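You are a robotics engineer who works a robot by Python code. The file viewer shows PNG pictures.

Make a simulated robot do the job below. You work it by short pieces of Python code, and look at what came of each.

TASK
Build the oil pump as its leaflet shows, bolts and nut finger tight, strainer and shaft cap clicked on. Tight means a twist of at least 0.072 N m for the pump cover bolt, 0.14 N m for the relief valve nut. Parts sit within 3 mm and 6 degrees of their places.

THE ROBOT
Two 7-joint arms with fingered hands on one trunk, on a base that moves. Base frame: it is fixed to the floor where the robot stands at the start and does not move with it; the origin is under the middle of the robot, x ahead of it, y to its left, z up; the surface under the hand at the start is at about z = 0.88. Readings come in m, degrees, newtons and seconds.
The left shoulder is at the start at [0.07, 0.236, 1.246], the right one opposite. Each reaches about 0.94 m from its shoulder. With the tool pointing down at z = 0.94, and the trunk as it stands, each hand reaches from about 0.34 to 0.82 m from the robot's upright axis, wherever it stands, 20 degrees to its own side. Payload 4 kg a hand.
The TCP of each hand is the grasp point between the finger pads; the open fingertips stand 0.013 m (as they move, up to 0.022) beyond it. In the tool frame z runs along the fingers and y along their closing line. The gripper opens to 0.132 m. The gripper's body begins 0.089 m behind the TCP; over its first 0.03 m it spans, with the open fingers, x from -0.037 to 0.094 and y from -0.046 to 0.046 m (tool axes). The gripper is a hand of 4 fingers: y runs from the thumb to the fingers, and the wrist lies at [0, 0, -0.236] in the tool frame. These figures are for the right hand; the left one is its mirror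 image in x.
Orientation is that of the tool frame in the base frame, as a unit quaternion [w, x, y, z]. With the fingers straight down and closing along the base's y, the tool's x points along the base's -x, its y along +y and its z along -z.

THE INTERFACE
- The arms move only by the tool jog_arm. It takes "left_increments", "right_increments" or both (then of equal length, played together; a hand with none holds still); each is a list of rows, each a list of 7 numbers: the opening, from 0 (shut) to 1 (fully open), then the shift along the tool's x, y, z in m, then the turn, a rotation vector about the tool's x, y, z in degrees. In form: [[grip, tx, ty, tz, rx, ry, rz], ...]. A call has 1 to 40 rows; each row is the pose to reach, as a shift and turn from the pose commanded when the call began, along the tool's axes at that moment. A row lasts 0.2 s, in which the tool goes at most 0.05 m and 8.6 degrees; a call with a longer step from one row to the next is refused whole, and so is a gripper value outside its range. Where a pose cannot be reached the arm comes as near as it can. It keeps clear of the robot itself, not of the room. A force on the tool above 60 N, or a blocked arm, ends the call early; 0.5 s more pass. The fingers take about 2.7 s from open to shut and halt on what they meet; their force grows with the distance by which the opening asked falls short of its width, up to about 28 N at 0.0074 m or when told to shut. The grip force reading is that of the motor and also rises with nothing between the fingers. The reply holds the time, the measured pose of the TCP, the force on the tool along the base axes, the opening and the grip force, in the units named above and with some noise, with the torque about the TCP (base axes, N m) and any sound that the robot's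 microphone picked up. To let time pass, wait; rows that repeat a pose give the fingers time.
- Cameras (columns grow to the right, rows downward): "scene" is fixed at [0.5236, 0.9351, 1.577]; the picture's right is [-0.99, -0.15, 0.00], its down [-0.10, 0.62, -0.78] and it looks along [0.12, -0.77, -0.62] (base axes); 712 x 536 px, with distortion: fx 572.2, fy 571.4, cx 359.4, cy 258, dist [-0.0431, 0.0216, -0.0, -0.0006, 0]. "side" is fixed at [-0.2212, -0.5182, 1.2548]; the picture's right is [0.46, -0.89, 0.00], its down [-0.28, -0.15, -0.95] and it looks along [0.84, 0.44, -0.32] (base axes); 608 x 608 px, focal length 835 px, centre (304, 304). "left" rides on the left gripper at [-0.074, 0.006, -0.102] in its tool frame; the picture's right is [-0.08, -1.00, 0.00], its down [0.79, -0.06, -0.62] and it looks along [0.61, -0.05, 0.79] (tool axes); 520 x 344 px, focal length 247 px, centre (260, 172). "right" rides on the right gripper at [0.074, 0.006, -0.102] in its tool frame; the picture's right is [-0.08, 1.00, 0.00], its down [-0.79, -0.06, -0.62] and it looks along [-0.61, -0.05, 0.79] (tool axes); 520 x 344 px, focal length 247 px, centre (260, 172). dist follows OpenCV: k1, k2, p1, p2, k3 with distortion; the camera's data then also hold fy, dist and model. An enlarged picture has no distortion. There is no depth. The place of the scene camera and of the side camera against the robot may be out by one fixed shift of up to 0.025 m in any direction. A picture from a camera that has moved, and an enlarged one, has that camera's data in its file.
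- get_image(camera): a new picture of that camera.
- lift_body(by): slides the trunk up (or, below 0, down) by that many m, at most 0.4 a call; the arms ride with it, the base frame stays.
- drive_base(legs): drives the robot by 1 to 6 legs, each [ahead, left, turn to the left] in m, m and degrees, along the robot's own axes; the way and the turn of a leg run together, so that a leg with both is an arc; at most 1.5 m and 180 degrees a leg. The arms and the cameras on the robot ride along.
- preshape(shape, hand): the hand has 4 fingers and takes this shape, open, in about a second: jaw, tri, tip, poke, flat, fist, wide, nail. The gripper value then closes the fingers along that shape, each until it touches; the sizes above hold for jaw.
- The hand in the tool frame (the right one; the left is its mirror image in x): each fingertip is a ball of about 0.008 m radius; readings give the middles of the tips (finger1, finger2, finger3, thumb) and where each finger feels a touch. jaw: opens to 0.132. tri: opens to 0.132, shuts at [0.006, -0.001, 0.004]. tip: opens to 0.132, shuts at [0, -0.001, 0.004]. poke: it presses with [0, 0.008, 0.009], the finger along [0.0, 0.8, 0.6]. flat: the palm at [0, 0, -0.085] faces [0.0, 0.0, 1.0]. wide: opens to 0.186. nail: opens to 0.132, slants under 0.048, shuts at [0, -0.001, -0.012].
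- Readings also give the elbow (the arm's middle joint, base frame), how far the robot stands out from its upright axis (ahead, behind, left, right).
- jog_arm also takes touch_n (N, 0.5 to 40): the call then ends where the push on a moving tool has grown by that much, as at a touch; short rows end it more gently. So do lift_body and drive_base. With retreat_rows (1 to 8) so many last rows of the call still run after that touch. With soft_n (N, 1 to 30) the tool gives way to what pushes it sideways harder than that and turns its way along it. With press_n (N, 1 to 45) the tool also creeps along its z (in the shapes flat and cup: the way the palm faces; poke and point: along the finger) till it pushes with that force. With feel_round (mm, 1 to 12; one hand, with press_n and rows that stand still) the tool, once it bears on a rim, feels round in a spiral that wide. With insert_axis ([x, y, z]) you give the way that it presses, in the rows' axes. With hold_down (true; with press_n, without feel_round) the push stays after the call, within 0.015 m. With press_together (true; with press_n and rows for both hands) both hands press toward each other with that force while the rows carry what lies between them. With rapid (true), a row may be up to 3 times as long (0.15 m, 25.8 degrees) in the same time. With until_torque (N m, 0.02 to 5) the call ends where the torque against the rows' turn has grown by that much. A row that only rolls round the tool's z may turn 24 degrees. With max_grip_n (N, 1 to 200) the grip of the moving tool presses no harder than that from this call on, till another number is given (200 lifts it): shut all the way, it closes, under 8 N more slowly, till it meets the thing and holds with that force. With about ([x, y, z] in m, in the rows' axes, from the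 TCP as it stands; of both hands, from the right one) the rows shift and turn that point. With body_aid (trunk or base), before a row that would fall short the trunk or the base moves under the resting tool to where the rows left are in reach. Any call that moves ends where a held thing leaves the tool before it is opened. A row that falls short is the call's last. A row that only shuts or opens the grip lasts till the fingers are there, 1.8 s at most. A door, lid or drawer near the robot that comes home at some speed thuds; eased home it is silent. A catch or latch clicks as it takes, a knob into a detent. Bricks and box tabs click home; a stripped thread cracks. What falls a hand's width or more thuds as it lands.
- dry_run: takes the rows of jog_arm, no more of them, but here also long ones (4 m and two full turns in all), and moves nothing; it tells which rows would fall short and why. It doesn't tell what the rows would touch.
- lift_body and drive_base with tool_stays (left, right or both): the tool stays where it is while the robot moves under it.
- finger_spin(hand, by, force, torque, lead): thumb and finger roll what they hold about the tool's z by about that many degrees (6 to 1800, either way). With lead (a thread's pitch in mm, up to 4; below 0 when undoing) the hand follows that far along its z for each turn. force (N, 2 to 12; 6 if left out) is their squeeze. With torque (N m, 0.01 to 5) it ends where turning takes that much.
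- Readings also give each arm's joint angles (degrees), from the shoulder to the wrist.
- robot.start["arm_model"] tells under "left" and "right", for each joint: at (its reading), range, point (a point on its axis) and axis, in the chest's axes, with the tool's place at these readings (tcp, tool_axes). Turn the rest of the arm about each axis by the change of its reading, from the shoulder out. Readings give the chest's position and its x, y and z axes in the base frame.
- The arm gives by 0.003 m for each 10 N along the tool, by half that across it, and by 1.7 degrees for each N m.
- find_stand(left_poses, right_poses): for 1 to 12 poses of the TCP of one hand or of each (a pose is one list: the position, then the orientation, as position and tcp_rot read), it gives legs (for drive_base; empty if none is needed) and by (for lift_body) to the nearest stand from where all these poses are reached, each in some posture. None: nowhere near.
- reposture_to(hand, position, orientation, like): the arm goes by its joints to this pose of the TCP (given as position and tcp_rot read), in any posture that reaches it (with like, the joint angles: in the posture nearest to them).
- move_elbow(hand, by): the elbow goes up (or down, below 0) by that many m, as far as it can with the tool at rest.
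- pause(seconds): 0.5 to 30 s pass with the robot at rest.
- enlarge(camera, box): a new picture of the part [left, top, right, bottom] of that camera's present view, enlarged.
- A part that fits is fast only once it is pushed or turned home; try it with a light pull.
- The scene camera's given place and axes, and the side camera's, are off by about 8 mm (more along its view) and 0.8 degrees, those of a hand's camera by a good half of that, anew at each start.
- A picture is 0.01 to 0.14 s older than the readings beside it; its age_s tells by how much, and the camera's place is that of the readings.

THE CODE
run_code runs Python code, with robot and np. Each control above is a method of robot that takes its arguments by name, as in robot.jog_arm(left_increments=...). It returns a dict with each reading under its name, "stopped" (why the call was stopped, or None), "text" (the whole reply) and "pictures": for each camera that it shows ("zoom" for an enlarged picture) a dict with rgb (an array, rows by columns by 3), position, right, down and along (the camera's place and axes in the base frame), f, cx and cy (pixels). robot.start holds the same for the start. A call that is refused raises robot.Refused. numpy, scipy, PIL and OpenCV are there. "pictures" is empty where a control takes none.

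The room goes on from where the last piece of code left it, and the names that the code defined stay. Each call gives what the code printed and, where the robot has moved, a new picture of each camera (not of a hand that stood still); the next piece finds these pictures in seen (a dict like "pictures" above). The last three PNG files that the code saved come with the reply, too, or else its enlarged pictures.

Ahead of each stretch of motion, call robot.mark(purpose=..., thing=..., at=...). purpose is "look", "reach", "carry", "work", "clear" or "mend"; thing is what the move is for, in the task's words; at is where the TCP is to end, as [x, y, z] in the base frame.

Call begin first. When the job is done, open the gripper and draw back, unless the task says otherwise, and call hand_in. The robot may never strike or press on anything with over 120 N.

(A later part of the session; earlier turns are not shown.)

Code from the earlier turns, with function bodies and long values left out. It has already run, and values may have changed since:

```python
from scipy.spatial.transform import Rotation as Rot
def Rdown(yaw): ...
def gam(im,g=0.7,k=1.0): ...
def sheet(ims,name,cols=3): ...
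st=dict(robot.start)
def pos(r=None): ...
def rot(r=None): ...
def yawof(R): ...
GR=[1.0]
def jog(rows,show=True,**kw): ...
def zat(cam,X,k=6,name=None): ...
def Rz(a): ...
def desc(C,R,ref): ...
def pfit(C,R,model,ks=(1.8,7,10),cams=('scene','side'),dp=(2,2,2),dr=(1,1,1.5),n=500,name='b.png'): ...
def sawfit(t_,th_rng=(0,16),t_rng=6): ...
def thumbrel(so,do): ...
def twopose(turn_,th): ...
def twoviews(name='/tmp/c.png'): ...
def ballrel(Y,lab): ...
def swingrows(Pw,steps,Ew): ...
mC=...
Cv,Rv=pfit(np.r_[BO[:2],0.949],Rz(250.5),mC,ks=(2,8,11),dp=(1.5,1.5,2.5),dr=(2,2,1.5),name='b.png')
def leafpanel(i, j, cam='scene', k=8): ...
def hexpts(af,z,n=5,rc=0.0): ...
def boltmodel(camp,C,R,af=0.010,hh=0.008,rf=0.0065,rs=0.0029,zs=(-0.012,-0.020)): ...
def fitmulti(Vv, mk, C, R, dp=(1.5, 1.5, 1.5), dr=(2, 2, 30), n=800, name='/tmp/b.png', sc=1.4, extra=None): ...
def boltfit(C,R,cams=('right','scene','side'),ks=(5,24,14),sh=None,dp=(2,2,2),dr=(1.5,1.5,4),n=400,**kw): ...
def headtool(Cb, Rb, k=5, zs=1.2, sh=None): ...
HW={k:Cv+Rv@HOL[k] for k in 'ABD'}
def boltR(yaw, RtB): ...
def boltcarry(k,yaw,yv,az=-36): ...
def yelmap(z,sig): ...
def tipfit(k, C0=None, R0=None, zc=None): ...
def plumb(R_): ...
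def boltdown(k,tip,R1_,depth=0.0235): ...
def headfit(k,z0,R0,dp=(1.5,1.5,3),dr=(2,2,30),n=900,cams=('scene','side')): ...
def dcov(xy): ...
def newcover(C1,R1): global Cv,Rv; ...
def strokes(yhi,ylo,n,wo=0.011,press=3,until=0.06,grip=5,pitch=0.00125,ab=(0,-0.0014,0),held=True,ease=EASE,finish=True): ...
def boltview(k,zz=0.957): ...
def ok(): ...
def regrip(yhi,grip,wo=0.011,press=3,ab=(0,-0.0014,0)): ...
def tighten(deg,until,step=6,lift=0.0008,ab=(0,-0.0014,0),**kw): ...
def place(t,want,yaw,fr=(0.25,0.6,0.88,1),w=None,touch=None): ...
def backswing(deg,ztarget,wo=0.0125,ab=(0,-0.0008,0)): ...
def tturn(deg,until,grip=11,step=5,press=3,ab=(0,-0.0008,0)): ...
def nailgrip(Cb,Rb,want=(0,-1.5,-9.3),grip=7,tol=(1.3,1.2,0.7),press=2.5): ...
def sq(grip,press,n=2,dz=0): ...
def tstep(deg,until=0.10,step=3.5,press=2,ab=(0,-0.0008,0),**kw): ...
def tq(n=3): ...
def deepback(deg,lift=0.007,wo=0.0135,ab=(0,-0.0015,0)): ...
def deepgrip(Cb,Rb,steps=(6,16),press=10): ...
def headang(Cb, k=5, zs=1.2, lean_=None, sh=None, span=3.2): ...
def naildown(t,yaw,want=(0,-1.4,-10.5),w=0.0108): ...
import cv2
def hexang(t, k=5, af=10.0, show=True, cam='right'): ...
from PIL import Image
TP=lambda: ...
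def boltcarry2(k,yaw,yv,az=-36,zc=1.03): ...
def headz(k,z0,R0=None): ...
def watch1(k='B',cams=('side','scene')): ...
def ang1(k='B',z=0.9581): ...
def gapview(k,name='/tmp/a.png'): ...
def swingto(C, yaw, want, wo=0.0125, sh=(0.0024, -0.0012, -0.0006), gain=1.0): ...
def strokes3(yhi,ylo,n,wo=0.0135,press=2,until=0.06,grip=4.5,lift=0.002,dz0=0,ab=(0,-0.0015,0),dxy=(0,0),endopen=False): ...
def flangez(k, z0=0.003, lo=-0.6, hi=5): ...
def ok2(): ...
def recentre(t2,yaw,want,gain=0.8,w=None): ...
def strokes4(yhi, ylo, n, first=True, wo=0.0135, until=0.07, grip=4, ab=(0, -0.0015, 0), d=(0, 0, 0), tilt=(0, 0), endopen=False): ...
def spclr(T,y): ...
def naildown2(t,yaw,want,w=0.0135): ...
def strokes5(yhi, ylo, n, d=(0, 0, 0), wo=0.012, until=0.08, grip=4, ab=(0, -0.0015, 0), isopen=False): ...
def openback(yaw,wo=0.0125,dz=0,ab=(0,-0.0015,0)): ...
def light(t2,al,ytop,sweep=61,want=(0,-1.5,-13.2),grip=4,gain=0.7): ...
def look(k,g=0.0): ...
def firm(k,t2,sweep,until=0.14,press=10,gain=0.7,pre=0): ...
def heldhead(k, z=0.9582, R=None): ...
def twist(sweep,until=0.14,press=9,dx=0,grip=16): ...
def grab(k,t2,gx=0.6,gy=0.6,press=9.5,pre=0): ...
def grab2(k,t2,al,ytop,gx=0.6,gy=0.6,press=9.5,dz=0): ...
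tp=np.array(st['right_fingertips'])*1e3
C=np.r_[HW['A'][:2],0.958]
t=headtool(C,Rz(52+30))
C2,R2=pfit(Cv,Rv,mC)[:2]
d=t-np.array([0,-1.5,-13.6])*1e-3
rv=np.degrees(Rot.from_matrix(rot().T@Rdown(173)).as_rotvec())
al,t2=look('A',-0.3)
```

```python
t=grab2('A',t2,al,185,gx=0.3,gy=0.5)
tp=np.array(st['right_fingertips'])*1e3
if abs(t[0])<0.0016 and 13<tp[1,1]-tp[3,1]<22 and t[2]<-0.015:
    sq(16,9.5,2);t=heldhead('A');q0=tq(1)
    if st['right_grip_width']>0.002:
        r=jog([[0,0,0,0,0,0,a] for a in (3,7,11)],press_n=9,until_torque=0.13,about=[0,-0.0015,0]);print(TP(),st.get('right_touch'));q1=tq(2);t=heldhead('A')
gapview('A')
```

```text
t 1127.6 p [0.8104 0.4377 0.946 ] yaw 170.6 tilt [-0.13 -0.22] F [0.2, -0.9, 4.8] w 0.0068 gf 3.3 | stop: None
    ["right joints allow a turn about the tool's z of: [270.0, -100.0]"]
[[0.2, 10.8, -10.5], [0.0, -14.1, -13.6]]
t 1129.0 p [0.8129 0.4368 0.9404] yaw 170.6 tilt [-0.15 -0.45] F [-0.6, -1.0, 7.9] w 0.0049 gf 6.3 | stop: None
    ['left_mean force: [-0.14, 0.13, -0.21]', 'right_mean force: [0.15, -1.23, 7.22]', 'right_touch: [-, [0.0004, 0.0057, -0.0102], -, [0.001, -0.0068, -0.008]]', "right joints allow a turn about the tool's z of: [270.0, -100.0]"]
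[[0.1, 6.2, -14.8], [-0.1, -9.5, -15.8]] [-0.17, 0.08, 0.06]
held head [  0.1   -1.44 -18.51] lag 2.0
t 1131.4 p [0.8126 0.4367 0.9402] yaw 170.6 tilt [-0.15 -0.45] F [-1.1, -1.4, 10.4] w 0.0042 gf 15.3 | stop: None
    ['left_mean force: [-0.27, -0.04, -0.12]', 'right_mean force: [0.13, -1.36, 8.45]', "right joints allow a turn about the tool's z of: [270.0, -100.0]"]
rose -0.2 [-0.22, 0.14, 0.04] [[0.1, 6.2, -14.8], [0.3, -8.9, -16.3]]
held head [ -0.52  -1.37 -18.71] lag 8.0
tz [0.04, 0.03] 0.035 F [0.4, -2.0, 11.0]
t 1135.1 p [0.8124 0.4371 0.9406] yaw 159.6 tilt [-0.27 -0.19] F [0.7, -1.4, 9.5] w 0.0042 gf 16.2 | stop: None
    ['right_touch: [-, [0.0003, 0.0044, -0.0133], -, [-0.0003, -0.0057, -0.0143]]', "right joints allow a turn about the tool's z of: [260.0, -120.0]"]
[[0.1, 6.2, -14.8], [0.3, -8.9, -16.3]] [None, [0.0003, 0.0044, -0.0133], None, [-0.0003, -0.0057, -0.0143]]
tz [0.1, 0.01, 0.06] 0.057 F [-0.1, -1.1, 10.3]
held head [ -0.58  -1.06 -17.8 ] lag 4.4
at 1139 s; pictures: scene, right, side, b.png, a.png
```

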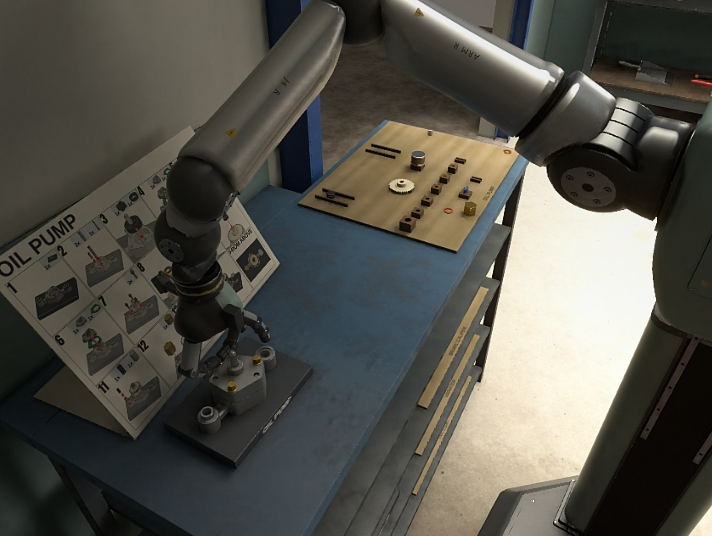

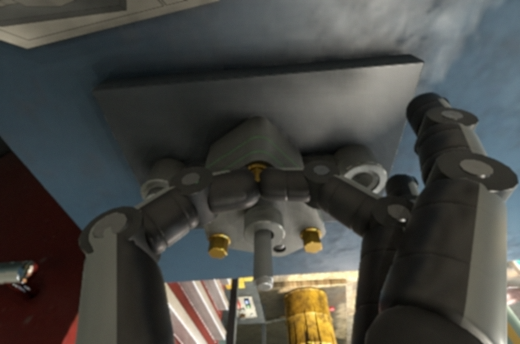

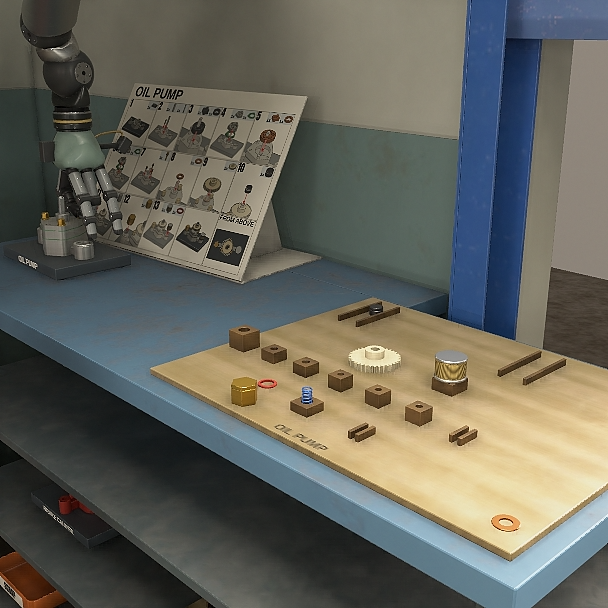

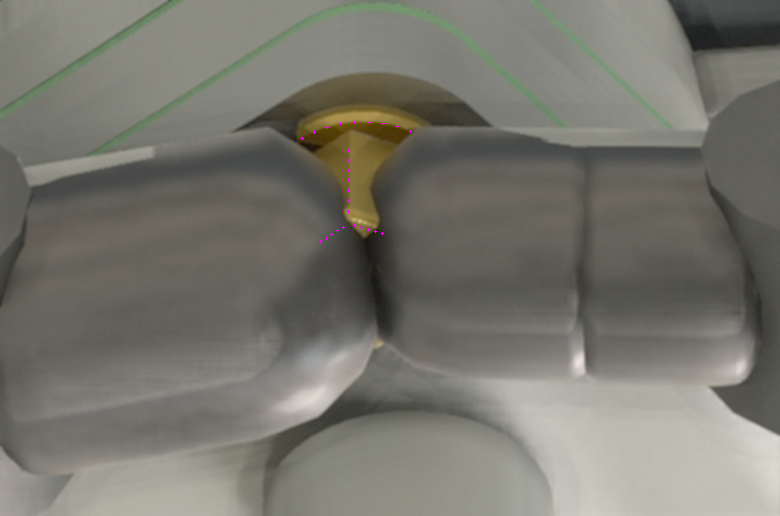

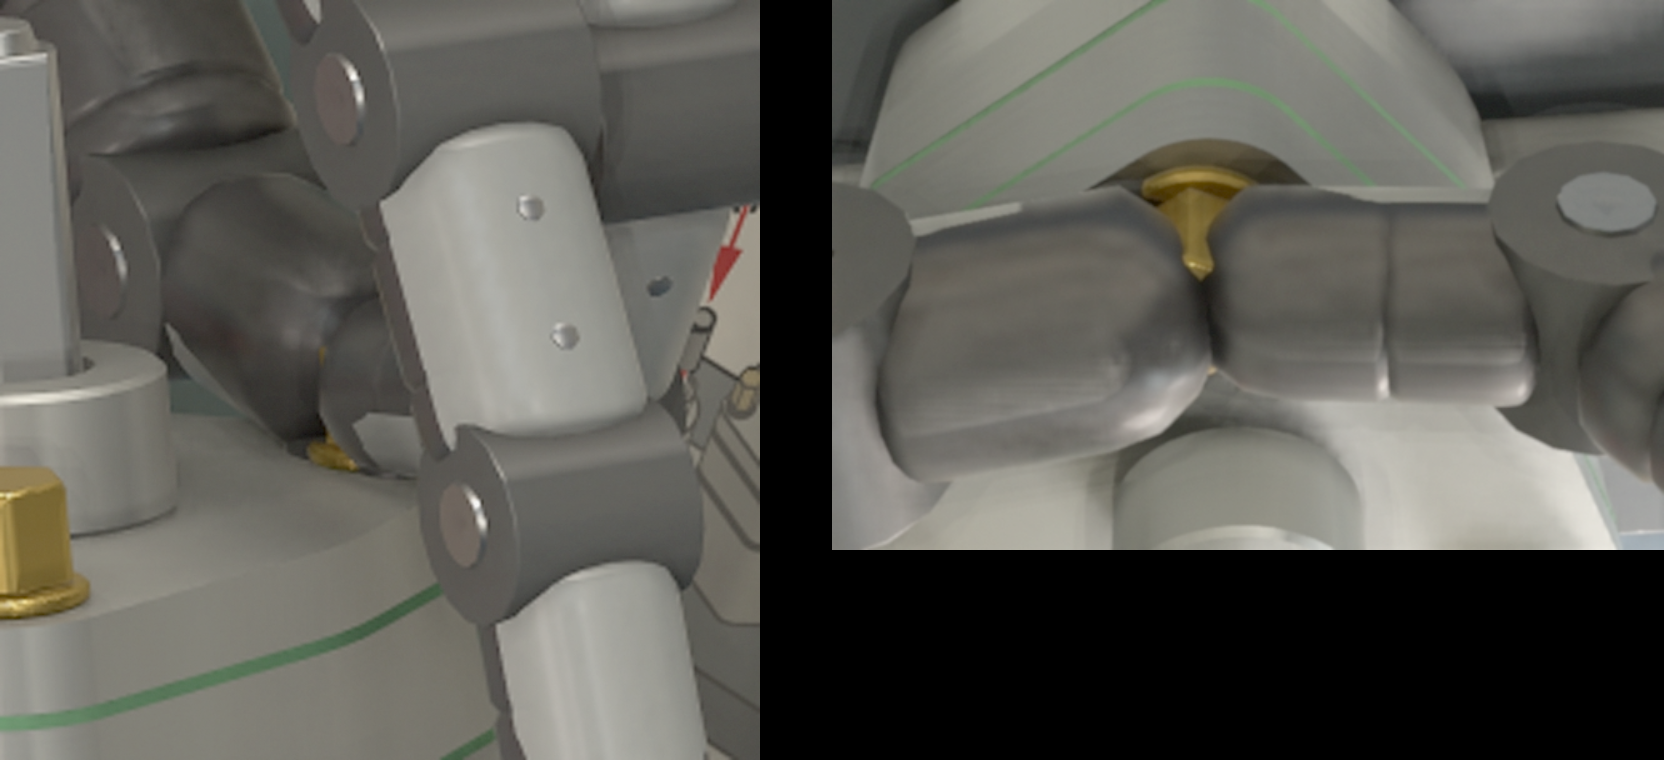

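```python
def vlag():
    # near corner's bottom and top, and the flange's middle, for the eye
    C=np.r_[HW[KK][:2],0.9582]-[0.002,-0.002,-0.0007];z=zat('right',C-[0,0,0.005],7);return cv2.resize(gam(z['rgb'],0.6),(780,516))[60:400,200:580]
KK='A';ims=[vlag()]
for i in range(2):
    r=jog([[0,0,0,0,0,0,a] for a in (3,7)],press_n=9,until_torque=0.10,about=[0,-0.0015,0]);print(TP(),st.get('right_touch'));q1=tq(2);ims.append(vlag())
    if r['stopped'] or q1>0.11 or st['right_grip_width']<0.002: break
sheet(ims,'/tmp/a.png',3)
```

```text
t 1139.6 p [0.8126 0.4395 0.9415] yaw 154.9 tilt [-0.57 -0.46] F [-0.1, -1.5, 2.4] w 0.0032 gf 15.8 | stop: stopped in row 2 (right hand): the torque grew by the amount asked; the commanded pose is now the measured one
    ['right_touch: [-, [0.0004, 0.0048, -0.013], -, [0.0004, -0.0063, -0.0137]]', "right joints allow a turn about the tool's z of: [260.0, -120.0]", 'stopped in row 2 (right hand): the torque grew by the amount asked; the commanded pose is now the measured one']
[[-0.4, 5.3, -12.6], [-0.4, -9.3, -15.0]] [None, [0.0004, 0.0048, -0.013], None, [0.0004, -0.0063, -0.0137]]
tz [0.06, 0.05, 0.1] 0.07 F [1.3, -1.3, 2.8]
at 1142 s; pictures: scene, right, side, a.png
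```

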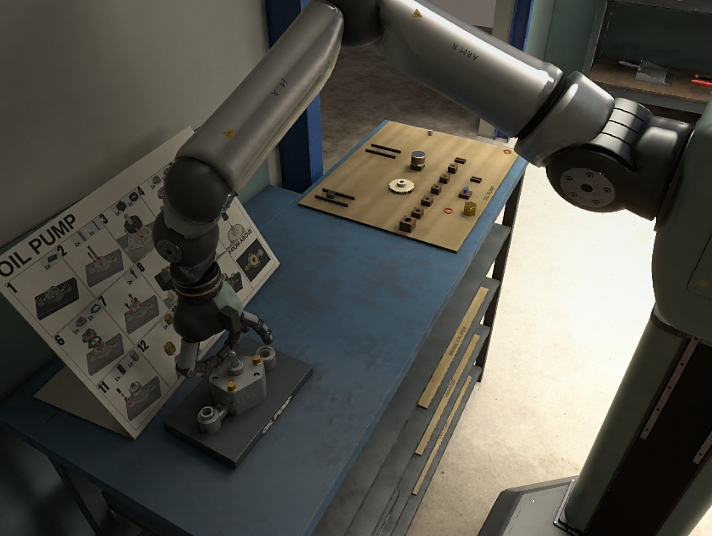

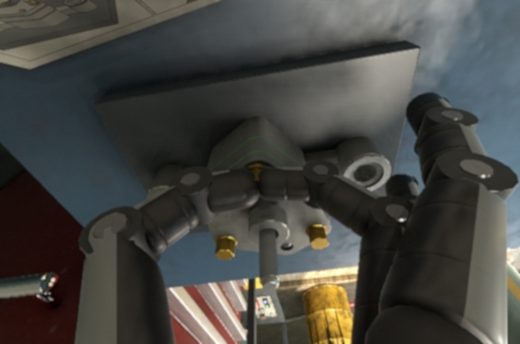

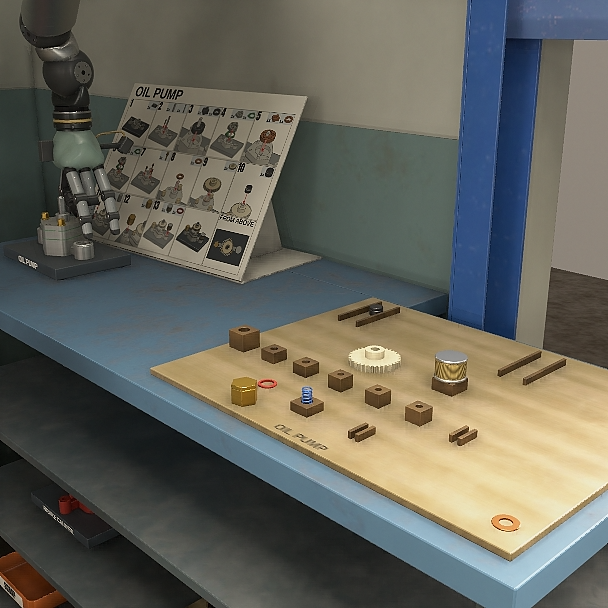

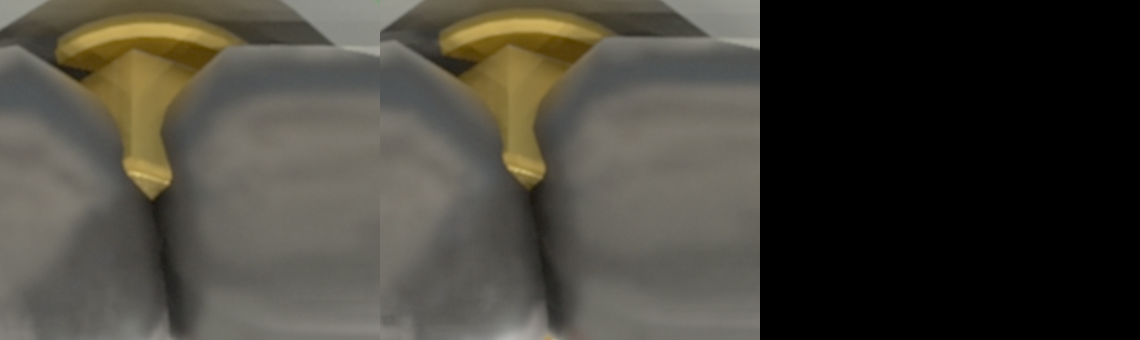

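```python
print(pos(),yawof(rot()) if True else None)
```

```text
[0.8127 0.4393 0.9415] 154.82024695104528
at 1142 s; pictures: none, as the robot has not moved
```

```python
robot.mark(purpose='work',thing='pump cover bolt',at=[float(v) for v in pos()])
r=jog([[0,0,0,0,0,0,float(v)] for v in (0,2,4,6,6)],press_n=8,max_grip_n=16,until_torque=0.09,about=[0,-0.0015,0]);print(TP(),st['right_ft_torque'],r['stopped'])
tq(2)
KK='A'
try:
    print(vlag())
except Exception as e: print('err',e)
heldhead('A')
```

```text
t 1144.1 p [0.8128 0.4397 0.9417] yaw 152.5 tilt [-0.97 -1.06] F [-0.6, -2.2, 3.0] w 0.0028 gf 16.1 | stop: stopped in row 3 (right hand): the torque grew by the amount asked; the commanded pose is now the measured one
    ['right_touch: [-, [-0.0002, 0.0054, -0.0137], -, [0.0008, -0.0056, -0.0141]]', "right joints allow a turn about the tool's z of: [250.0, -120.0]", 'stopped in row 3 (right hand): the torque grew by the amount asked; the commanded pose is now the measured one']
[[-0.4, 5.3, -12.6], [0.7, -7.2, -14.8]] [-0.27, 0.11, 0.0] stopped in row 3 (right hand): the torque grew by the amount asked; the commanded pose is now the measured one
tz [0.0, 0.01, 0.06] 0.023 F [-1.1, -2.5, 2.7]
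[[[144 144 136]
  [144 145 135]
  [144 145 135]
  ...
  [153 153 145]
  [153 153 145]
  [153 153 145]]

 [[144 144 136]
  [144 144 135]
  [144 145 135]
  ...
  [153 153 145]
  [152 153 144]
  [152 152 144]]

 [[144 145 135]
  [143 144 135]
  [144 145 135]
  ...
  [151 152 144]
  [152 152 143]
  [151 151 143]]

 ...

 [[125 122 116]
  [125 122 116]
  [126 124 117]
  ...
  [110 108 102]
  [110 107 102]
  [109 107 102]]

 [[126 124 118]
  [126 123 117]
  [126 124 118]
  ...
  [110 108 102]
  [110 108 103]
  [109 107 102]]

 [[128 126 120]
  [128 125 119]
  [128 125 119]
  ...
  [110 108 102]
  [110 108 103]
  [110 108 103]]]
held head [ -0.28  -0.78 -17.32] lag -9.1
at 1147 s; pictures: scene, side, b.png
```

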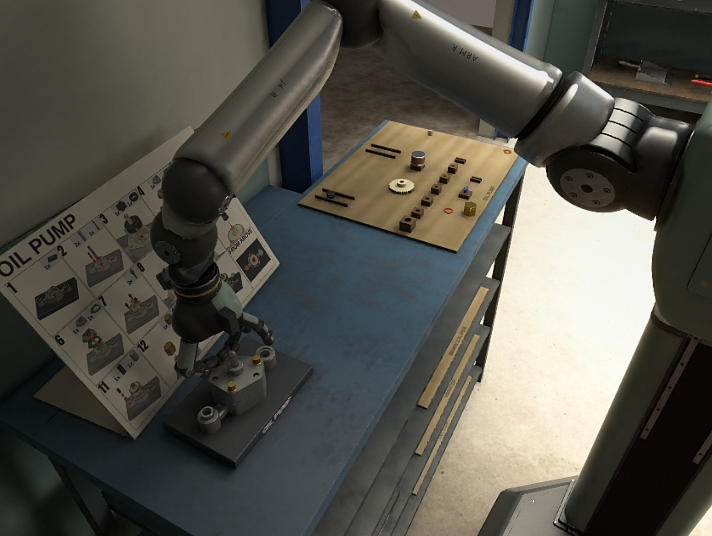

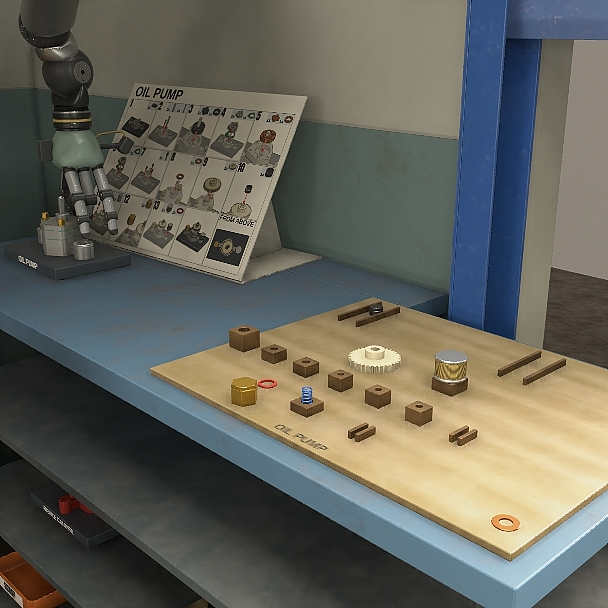

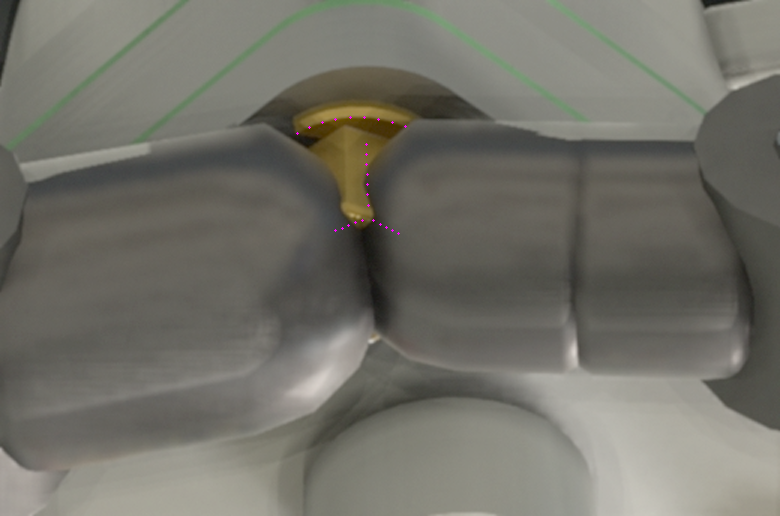

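```python
v0=vlag()
r=jog([[0,0,0,0,0,0,float(v)] for v in (0,2,5,8,11,11)],press_n=8,max_grip_n=16,until_torque=0.14,about=[0,-0.0015,0]);print(TP(),st['right_ft_torque'],r['stopped'])
tq(2)
v1=vlag();Image.fromarray(np.hstack([v0,v1])).resize((1520,680)).save('/tmp/a.png')
```

```text
t 1149.1 p [0.8126 0.4401 0.941 ] yaw 141.8 tilt [-0.85 -1.04] F [0.0, -3.9, 9.9] w 0.0042 gf 16.0 | stop: None
    ["right joints allow a turn about the tool's z of: [240.0, -130.0]"]
[[0.1, 7.3, -14.1], [0.1, -7.6, -16.3]] [-0.44, 0.29, 0.12] None
tz [0.12, 0.09, 0.06] 0.09 F [-1.4, -2.3, 13.3]
at 1151 s; pictures: scene, right, side, a.png
```

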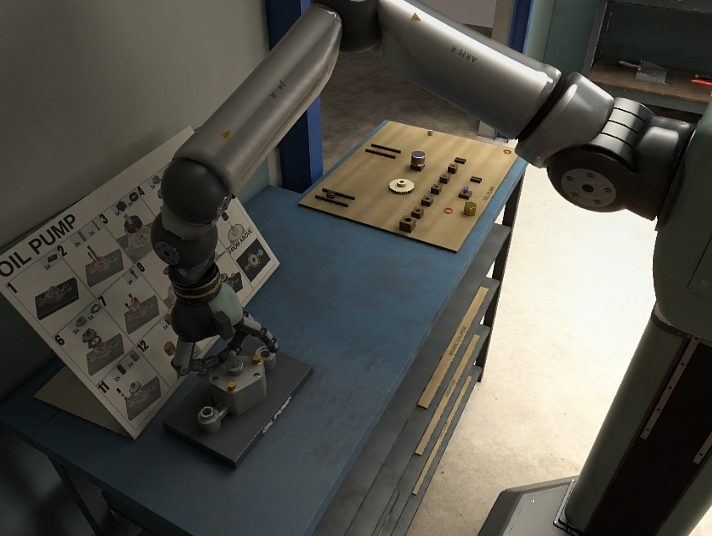

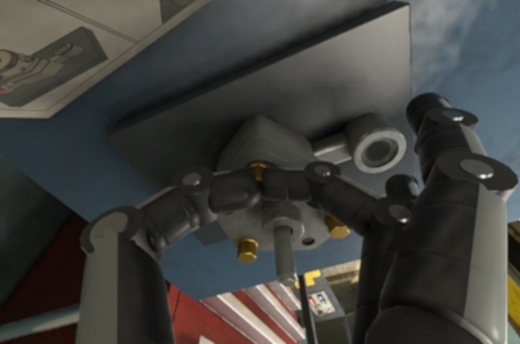

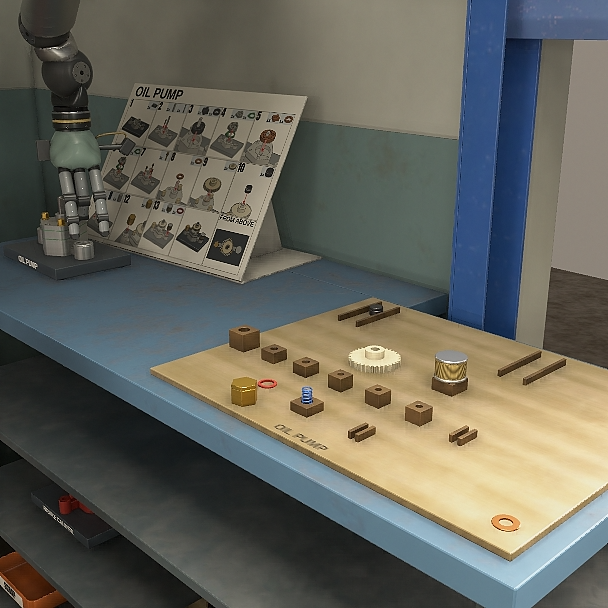

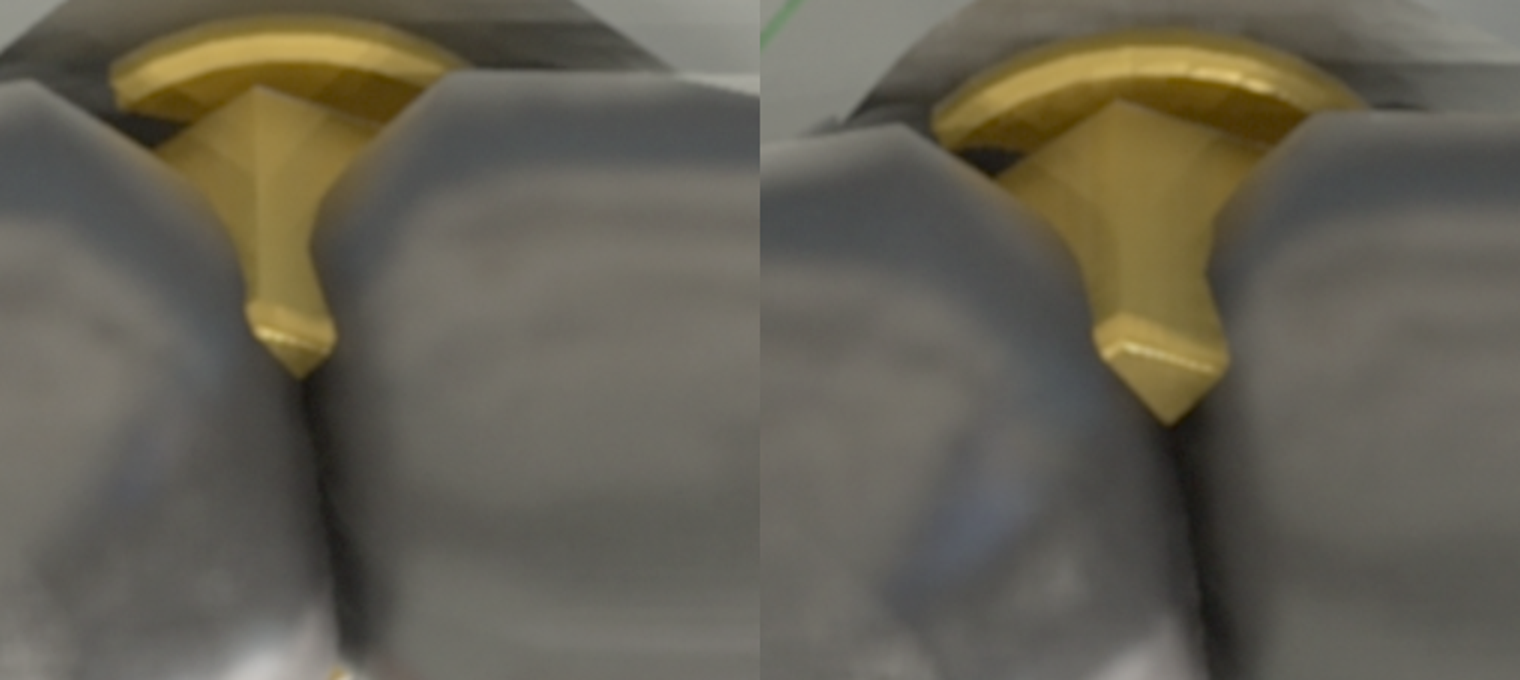

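```python
r=jog([[0,0,0,0,0,0,float(v)] for v in (2,5,8,10,10)],press_n=8,max_grip_n=16,until_torque=0.12,about=[0,-0.0015,0]);print(TP(),st['right_ft_torque'],r['stopped'])
tq(2)
v2=vlag();Image.fromarray(np.hstack([v1,v2])).resize((1520,680)).save('/tmp/a.png')
```

```text
t 1152.2 p [0.8111 0.4385 0.9415] yaw 137.2 tilt [-1.35 -1.56] F [-1.2, -0.5, 2.5] w 0.0032 gf 15.6 | stop: stopped in row 3 (right hand): the torque grew by the amount asked; the commanded pose is now the measured one
    ['right_touch: [-, [0.0001, 0.0059, -0.0127], -, [0.0004, -0.0063, -0.0145]]', "right joints allow a turn about the tool's z of: [240.0, -140.0]", 'stopped in row 3 (right hand): the torque grew by the amount asked; the commanded pose is now the measured one']
[[-0.9, 5.5, -12.4], [-0.4, -8.3, -15.1]] [-0.32, 0.27, 0.08] stopped in row 3 (right hand): the torque grew by the amount asked; the commanded pose is now the measured one
tz [0.08, 0.05, 0.09] 0.073 F [0.0, -1.6, 4.2]
at 1154 s; pictures: scene, right, side, a.png
```

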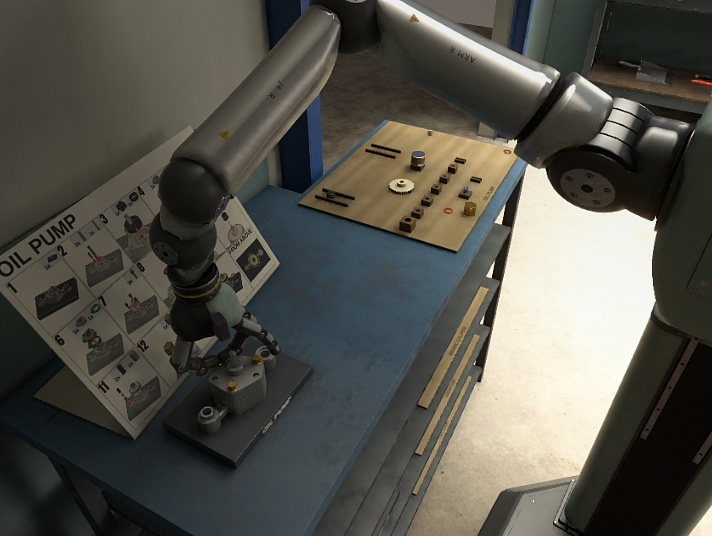

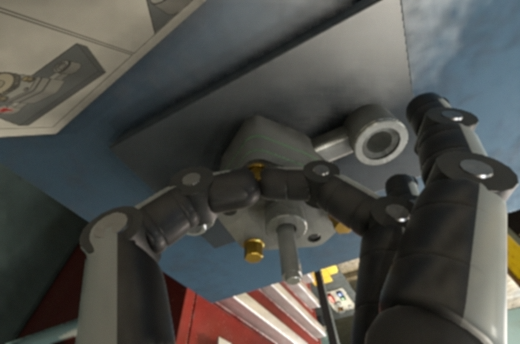

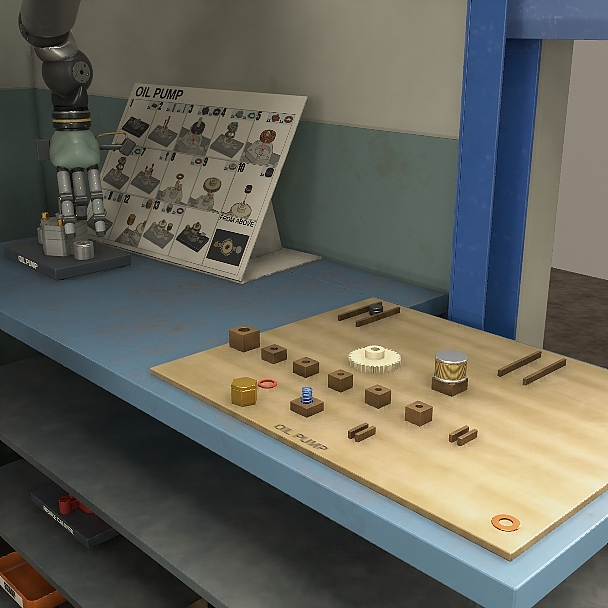

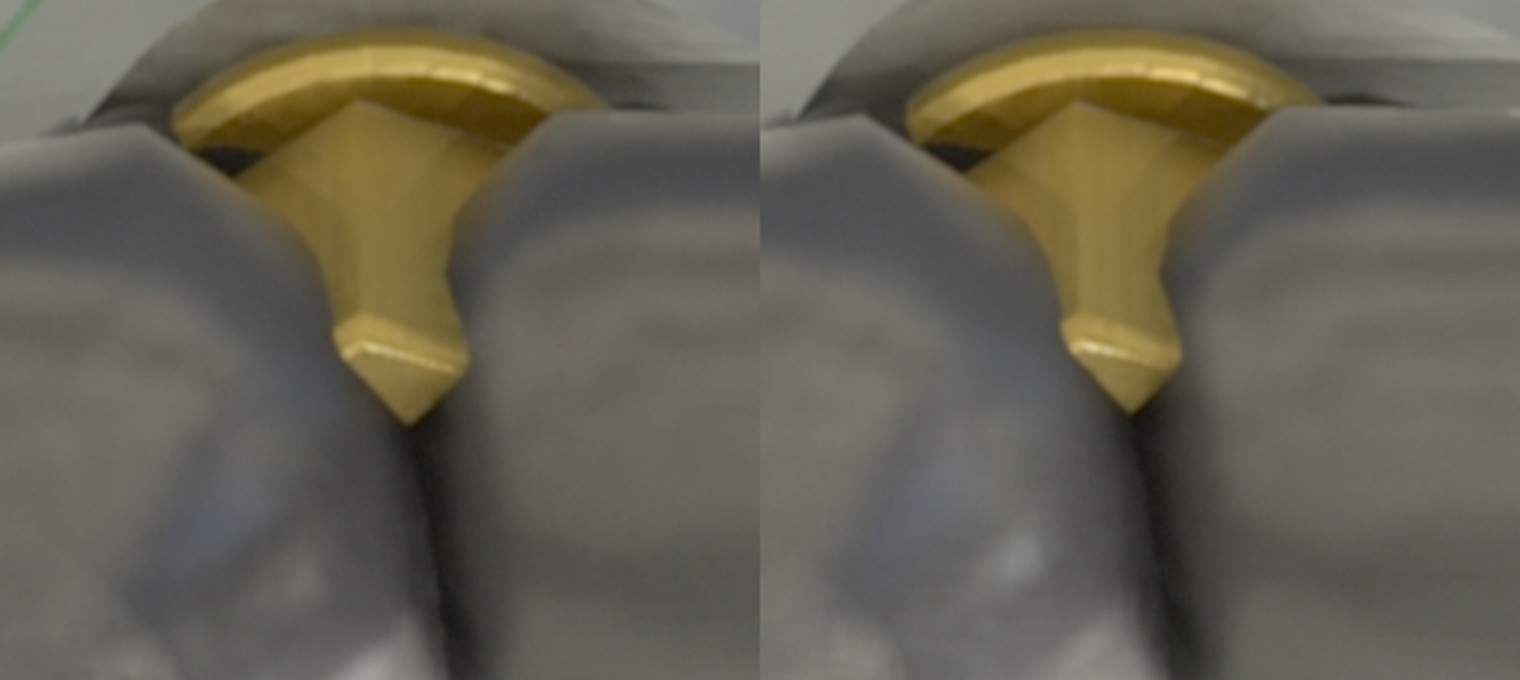

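```python
r=jog([[0,0,0,0,0,0,float(v)] for v in (0,2,5,8,8)],press_n=8,max_grip_n=16,until_torque=0.16,about=[0,-0.0015,0]);print(TP(),st['right_ft_torque'],r['stopped'])
tq(2)
v3=vlag();Image.fromarray(np.hstack([v2,v3])).resize((1520,680)).save('/tmp/a.png')
```

```text
t 1159.2 p [0.8107 0.439  0.941 ] yaw 129.2 tilt [-1.26 -1.31] F [0.4, -0.4, 6.7] w 0.0036 gf 16.2 | stop: None
    ['right_touch: [-, [-0.0002, 0.0054, -0.0136], -, [-0.0001, -0.0065, -0.0135]]', "right joints allow a turn about the tool's z of: [230.0, -150.0]"]
[[0.2, 6.8, -13.9], [-0.3, -7.7, -15.8]] [-0.09, 0.27, -0.01] None
tz [-0.01, 0.02, -0.07] -0.02 F [-1.0, -0.8, 6.3]
at 1161 s; pictures: scene, right, side, a.png
```

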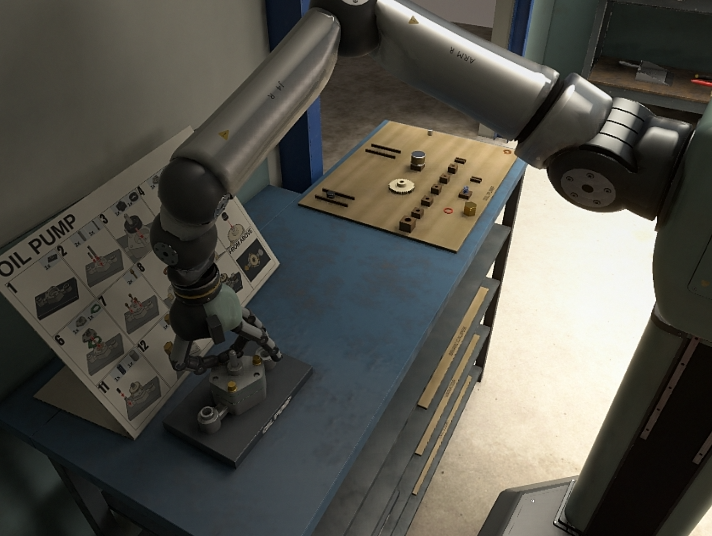

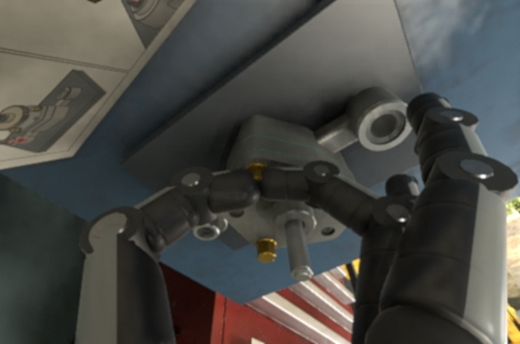

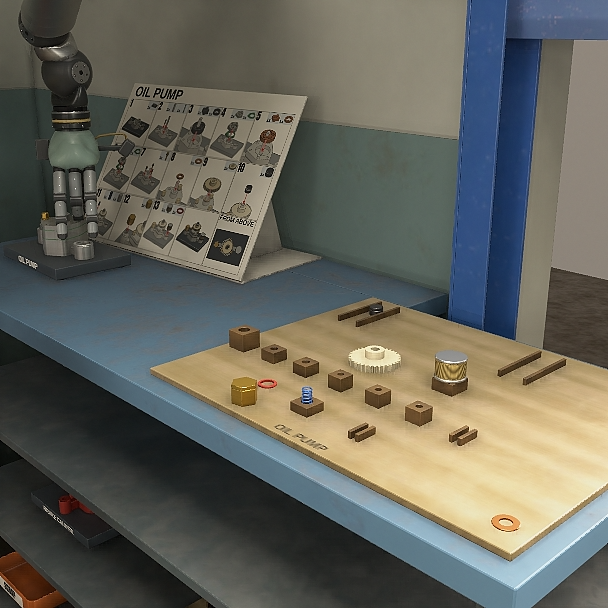

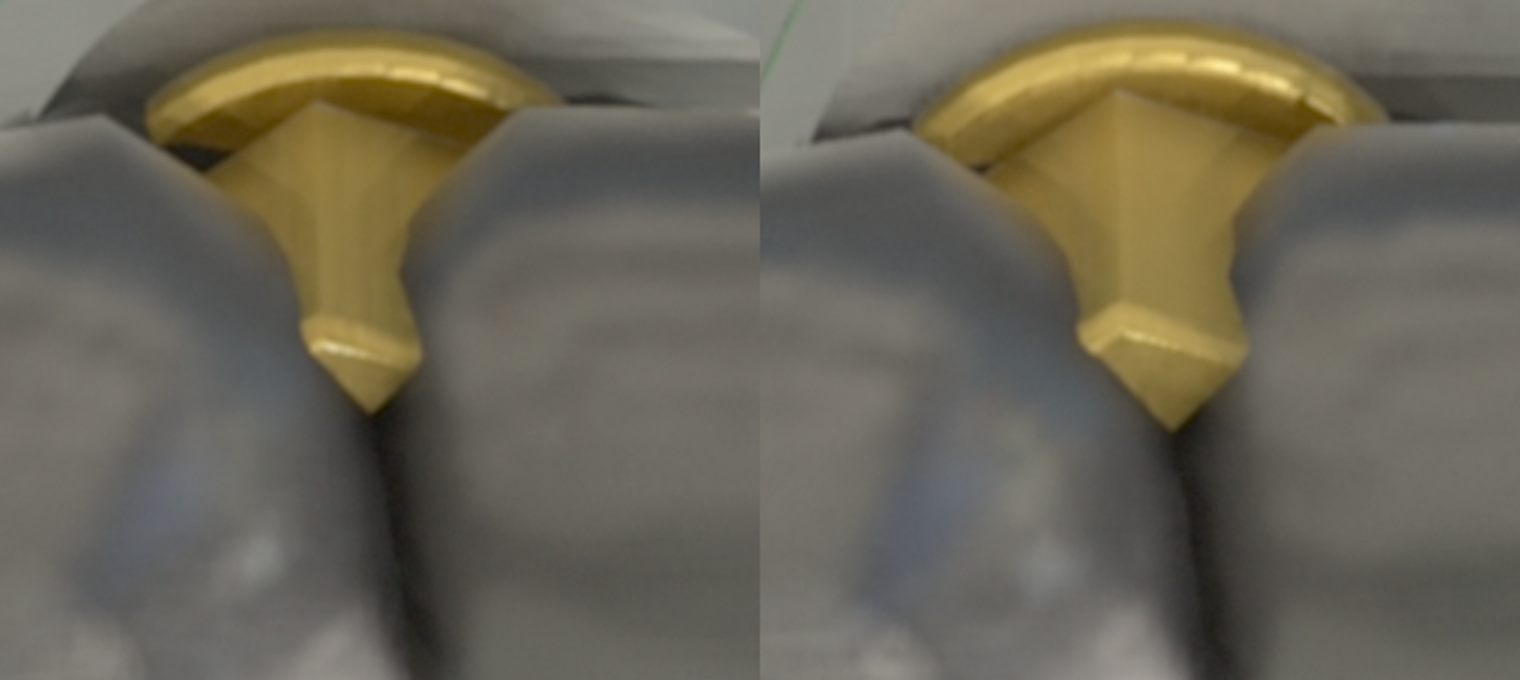

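```python
r=jog([[0,0,0,0,0,0,float(v)] for v in (2,5,8)],press_n=8,max_grip_n=16,until_torque=0.2,about=[0,-0.0015,0]);print(TP(),st['right_ft_torque'],r['stopped'])
yend=yawof(rot())
C=np.r_[HW['A'][:2],0.9582]-[0.002,-0.002,-0.0007];ZH=zat('right',C-[0,0,0.005],7);RH_=rot();PH_=pos()
v4=vlag()
r=openback(yend+62,dz=-0.005)
al,t2=look('A',-0.3)
print('yend',yend,'al',al,t2*1e3)
flangez('A',lo=-1.2,hi=1)
for k in 'BD':
    try: print(k,ang1(k))
    except Exception as e: print(k,e)
Image.fromarray(np.hstack([v3,v4])).resize((1520,680)).save('/tmp/a.png')
```

```text
t 1165.6 p [0.8097 0.4388 0.9415] yaw 121.2 tilt [-1.37 -0.8 ] F [-0.4, -1.8, 11.0] w 0.0035 gf 16.1 | stop: None
    ["right joints allow a turn about the tool's z of: [220.0, -150.0]"]
[[0.6, 5.4, -14.4], [0.1, -9.4, -15.5]] [-0.1, 0.14, 0.12] None
t 1168.7 p [0.8154 0.4382 0.9436] yaw -176.4 tilt [-0.88 -1.17] F [-0.1, -0.2, 3.0] w 0.0132 gf 0.1 | stop: None
    ["right joints allow a turn about the tool's z of: [280.0, -90.0]"]
head in tool [ -1.47  -0.68 -15.3 ] shift [ 0.  -1.9 -0.9] aligned yaw mod60 9.4 lag 5.8 score 0.43
aligned yaw mod60 8.9 lag 5.3 tool [ -1.45  -0.72 -15.31]
yend 121.17868726099842 al 8.871093016675204 [ -1.4486  -0.7205 -15.3056]
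gap A -0.2 side 0.5 score -0.135
head in tool [-57.05   4.9  -14.2 ] shift [ 0.3 -1.8 -0.7]
aligned yaw mod60 49.6 lag -14.0 tool [-56.86   4.99 -14.2 ]
B 49.57569677847907
head in tool [-34.76 -46.25 -15.4 ] shift [ 1.  -2.3 -0.6]
aligned yaw mod60 54.3 lag -9.3 tool [-35.09 -46.13 -15.39]
D 54.29329073607851
at 1169 s; pictures: scene, right, side, b.png, a.png
```

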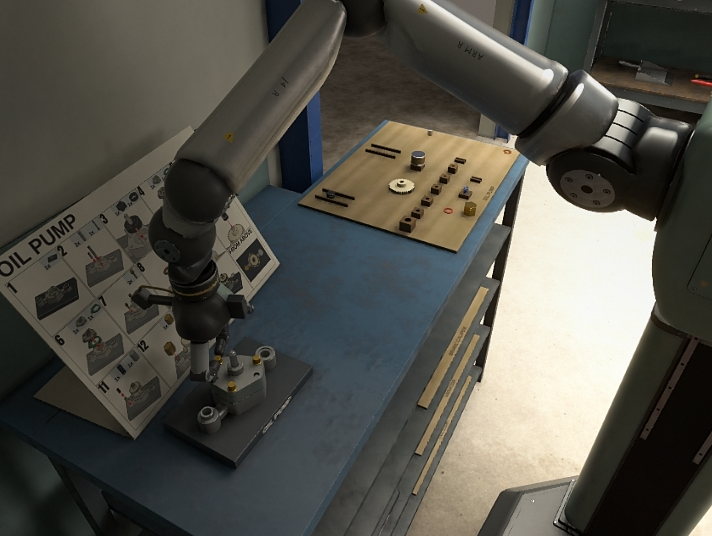

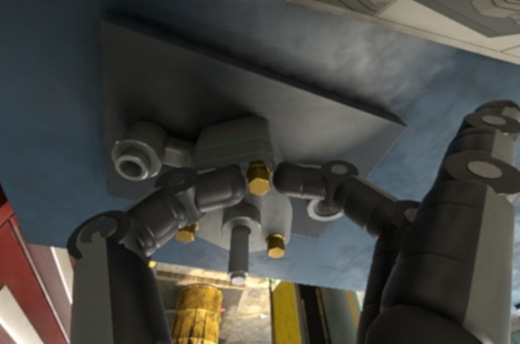

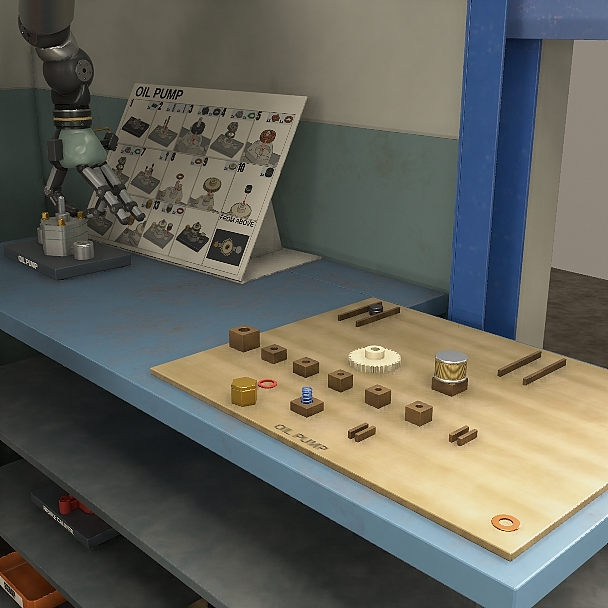

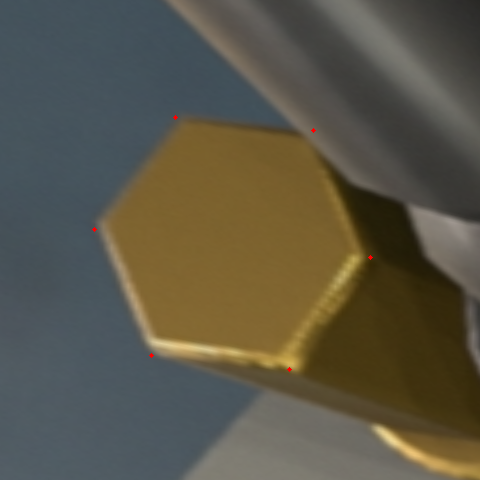

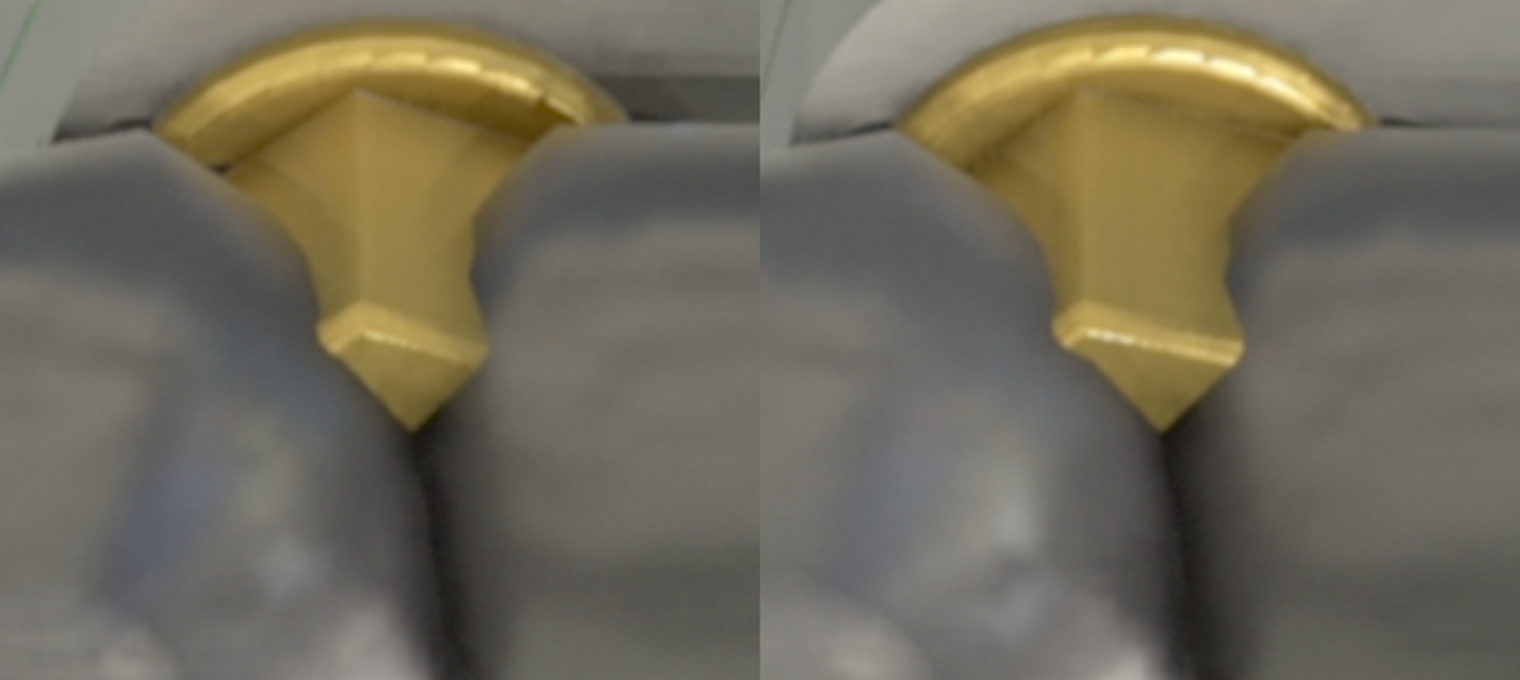

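```python
al,t2=look('A',-0.2)
robot.mark(purpose='work',thing='pump cover bolt',at=[float(v) for v in pos()])
def grab3(k,t2,al,ytop,gx=0.6,gy=0.6,press=9.5,dz=0):
    y=yawof(rot());y+=360*round((ytop-y)/360);ys=min(ytop,al+60*np.floor((ytop+4-al)/60));m=y-ys;n=max(1,int(np.ceil(abs(m)/8)))
    dx,dy=float((t2[0]+0.0005)*gx),float((t2[1]+0.0015)*gy)
    r=jog([[GR[0],dx,dy,dz,0,0,float(m*i/n)] for i in range(1,n+1)]+[[0,dx,dy,dz,0,0,float(m)]],max_grip_n=3,about=[0,-0.0015,0]);print(TP())
    r=jog([[0,0,0,z,0,0,0] for z in (0.002,0.003,0.003)],press_n=press,max_grip_n=6);print(TP(),st['right_ft_torque'])
    sq(16,press,2)
def step(a,press=8,until=0.2,n=2,grip=16):
    r=jog([[0,0,0,0,0,0,float(v)] for v in np.r_[np.arange(2,a-1,3),a]],press_n=press,max_grip_n=grip,until_torque=until,about=[0,-0.0015,0]);print(TP(),st['right_ft_torque'])
    va=vlag()
    if n: tq(n)
    return va,vlag()
grab3('A',t2,al,191)
v0=vlag()
va,vb=step(9)
Image.fromarray(np.hstack([v0,va,vb])).resize((1710,510)).save('/tmp/a.png')
```

```text
head in tool [ -1.36  -0.68 -15.44] shift [-0.1 -1.9 -0.9] aligned yaw mod60 9.1 lag 5.6 score 0.43
aligned yaw mod60 9.1 lag 5.5 tool [ -1.34  -0.71 -15.44]
t 1170.3 p [0.8132 0.4364 0.9433] yaw -171.4 tilt [-0.82 -1.33] F [1.1, -1.6, 4.3] w 0.0095 gf 2.8 | stop: None
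    ["right joints allow a turn about the tool's z of: [290.0, -90.0]"]
[[0.6, 13.2, -11.5], [-0.1, -13.2, -13.3]]
t 1171.6 p [0.8151 0.4356 0.9423] yaw -171.3 tilt [-0.61 -1.08] F [-0.1, -5.3, 12.2] w 0.0083 gf 5.7 | stop: None
    ['right_touch: [-, [-0.004, 0.0067, -0.0054], -, [0.0005, -0.0091, -0.0095]]', "right joints allow a turn about the tool's z of: [290.0, -90.0]"]
[[-0.3, 12.2, -11.1], [0.0, -9.5, -15.3]] [0.08, -0.04, 0.11]
t 1172.8 p [0.8135 0.4366 0.9412] yaw -171.4 tilt [-0.61 -1.08] F [0.4, -1.7, 8.0] w 0.0042 gf 16.6 | stop: None
    ['left_mean force: [-0.01, -0.06, 0.06]', 'right_mean force: [1.06, -2.73, 8.89]', 'right_touch: [-, [0.0002, 0.0044, -0.0139], -, [0.0006, -0.0059, -0.0145]]', "right joints allow a turn about the tool's z of: [290.0, -90.0]"]
rose -1.1 [-0.2, -0.14, -0.1] [[0.1, 5.2, -14.0], [1.0, -8.0, -16.0]]
t 1174.6 p [0.8124 0.438  0.9413] yaw 179.9 tilt [-0.69 -1.03] F [-0.5, -1.9, 7.3] w 0.0035 gf 15.5 | stop: None
    ["right joints allow a turn about the tool's z of: [280.0, -90.0]"]
[[0.1, 5.2, -14.0], [0.0, -7.9, -15.1]] [-0.13, -0.02, 0.07]
tz [0.07, 0.06, 0.07] 0.067 F [-0.6, -1.2, 10.7]
at 1177 s; pictures: scene, right, side, b.png, a.png
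```

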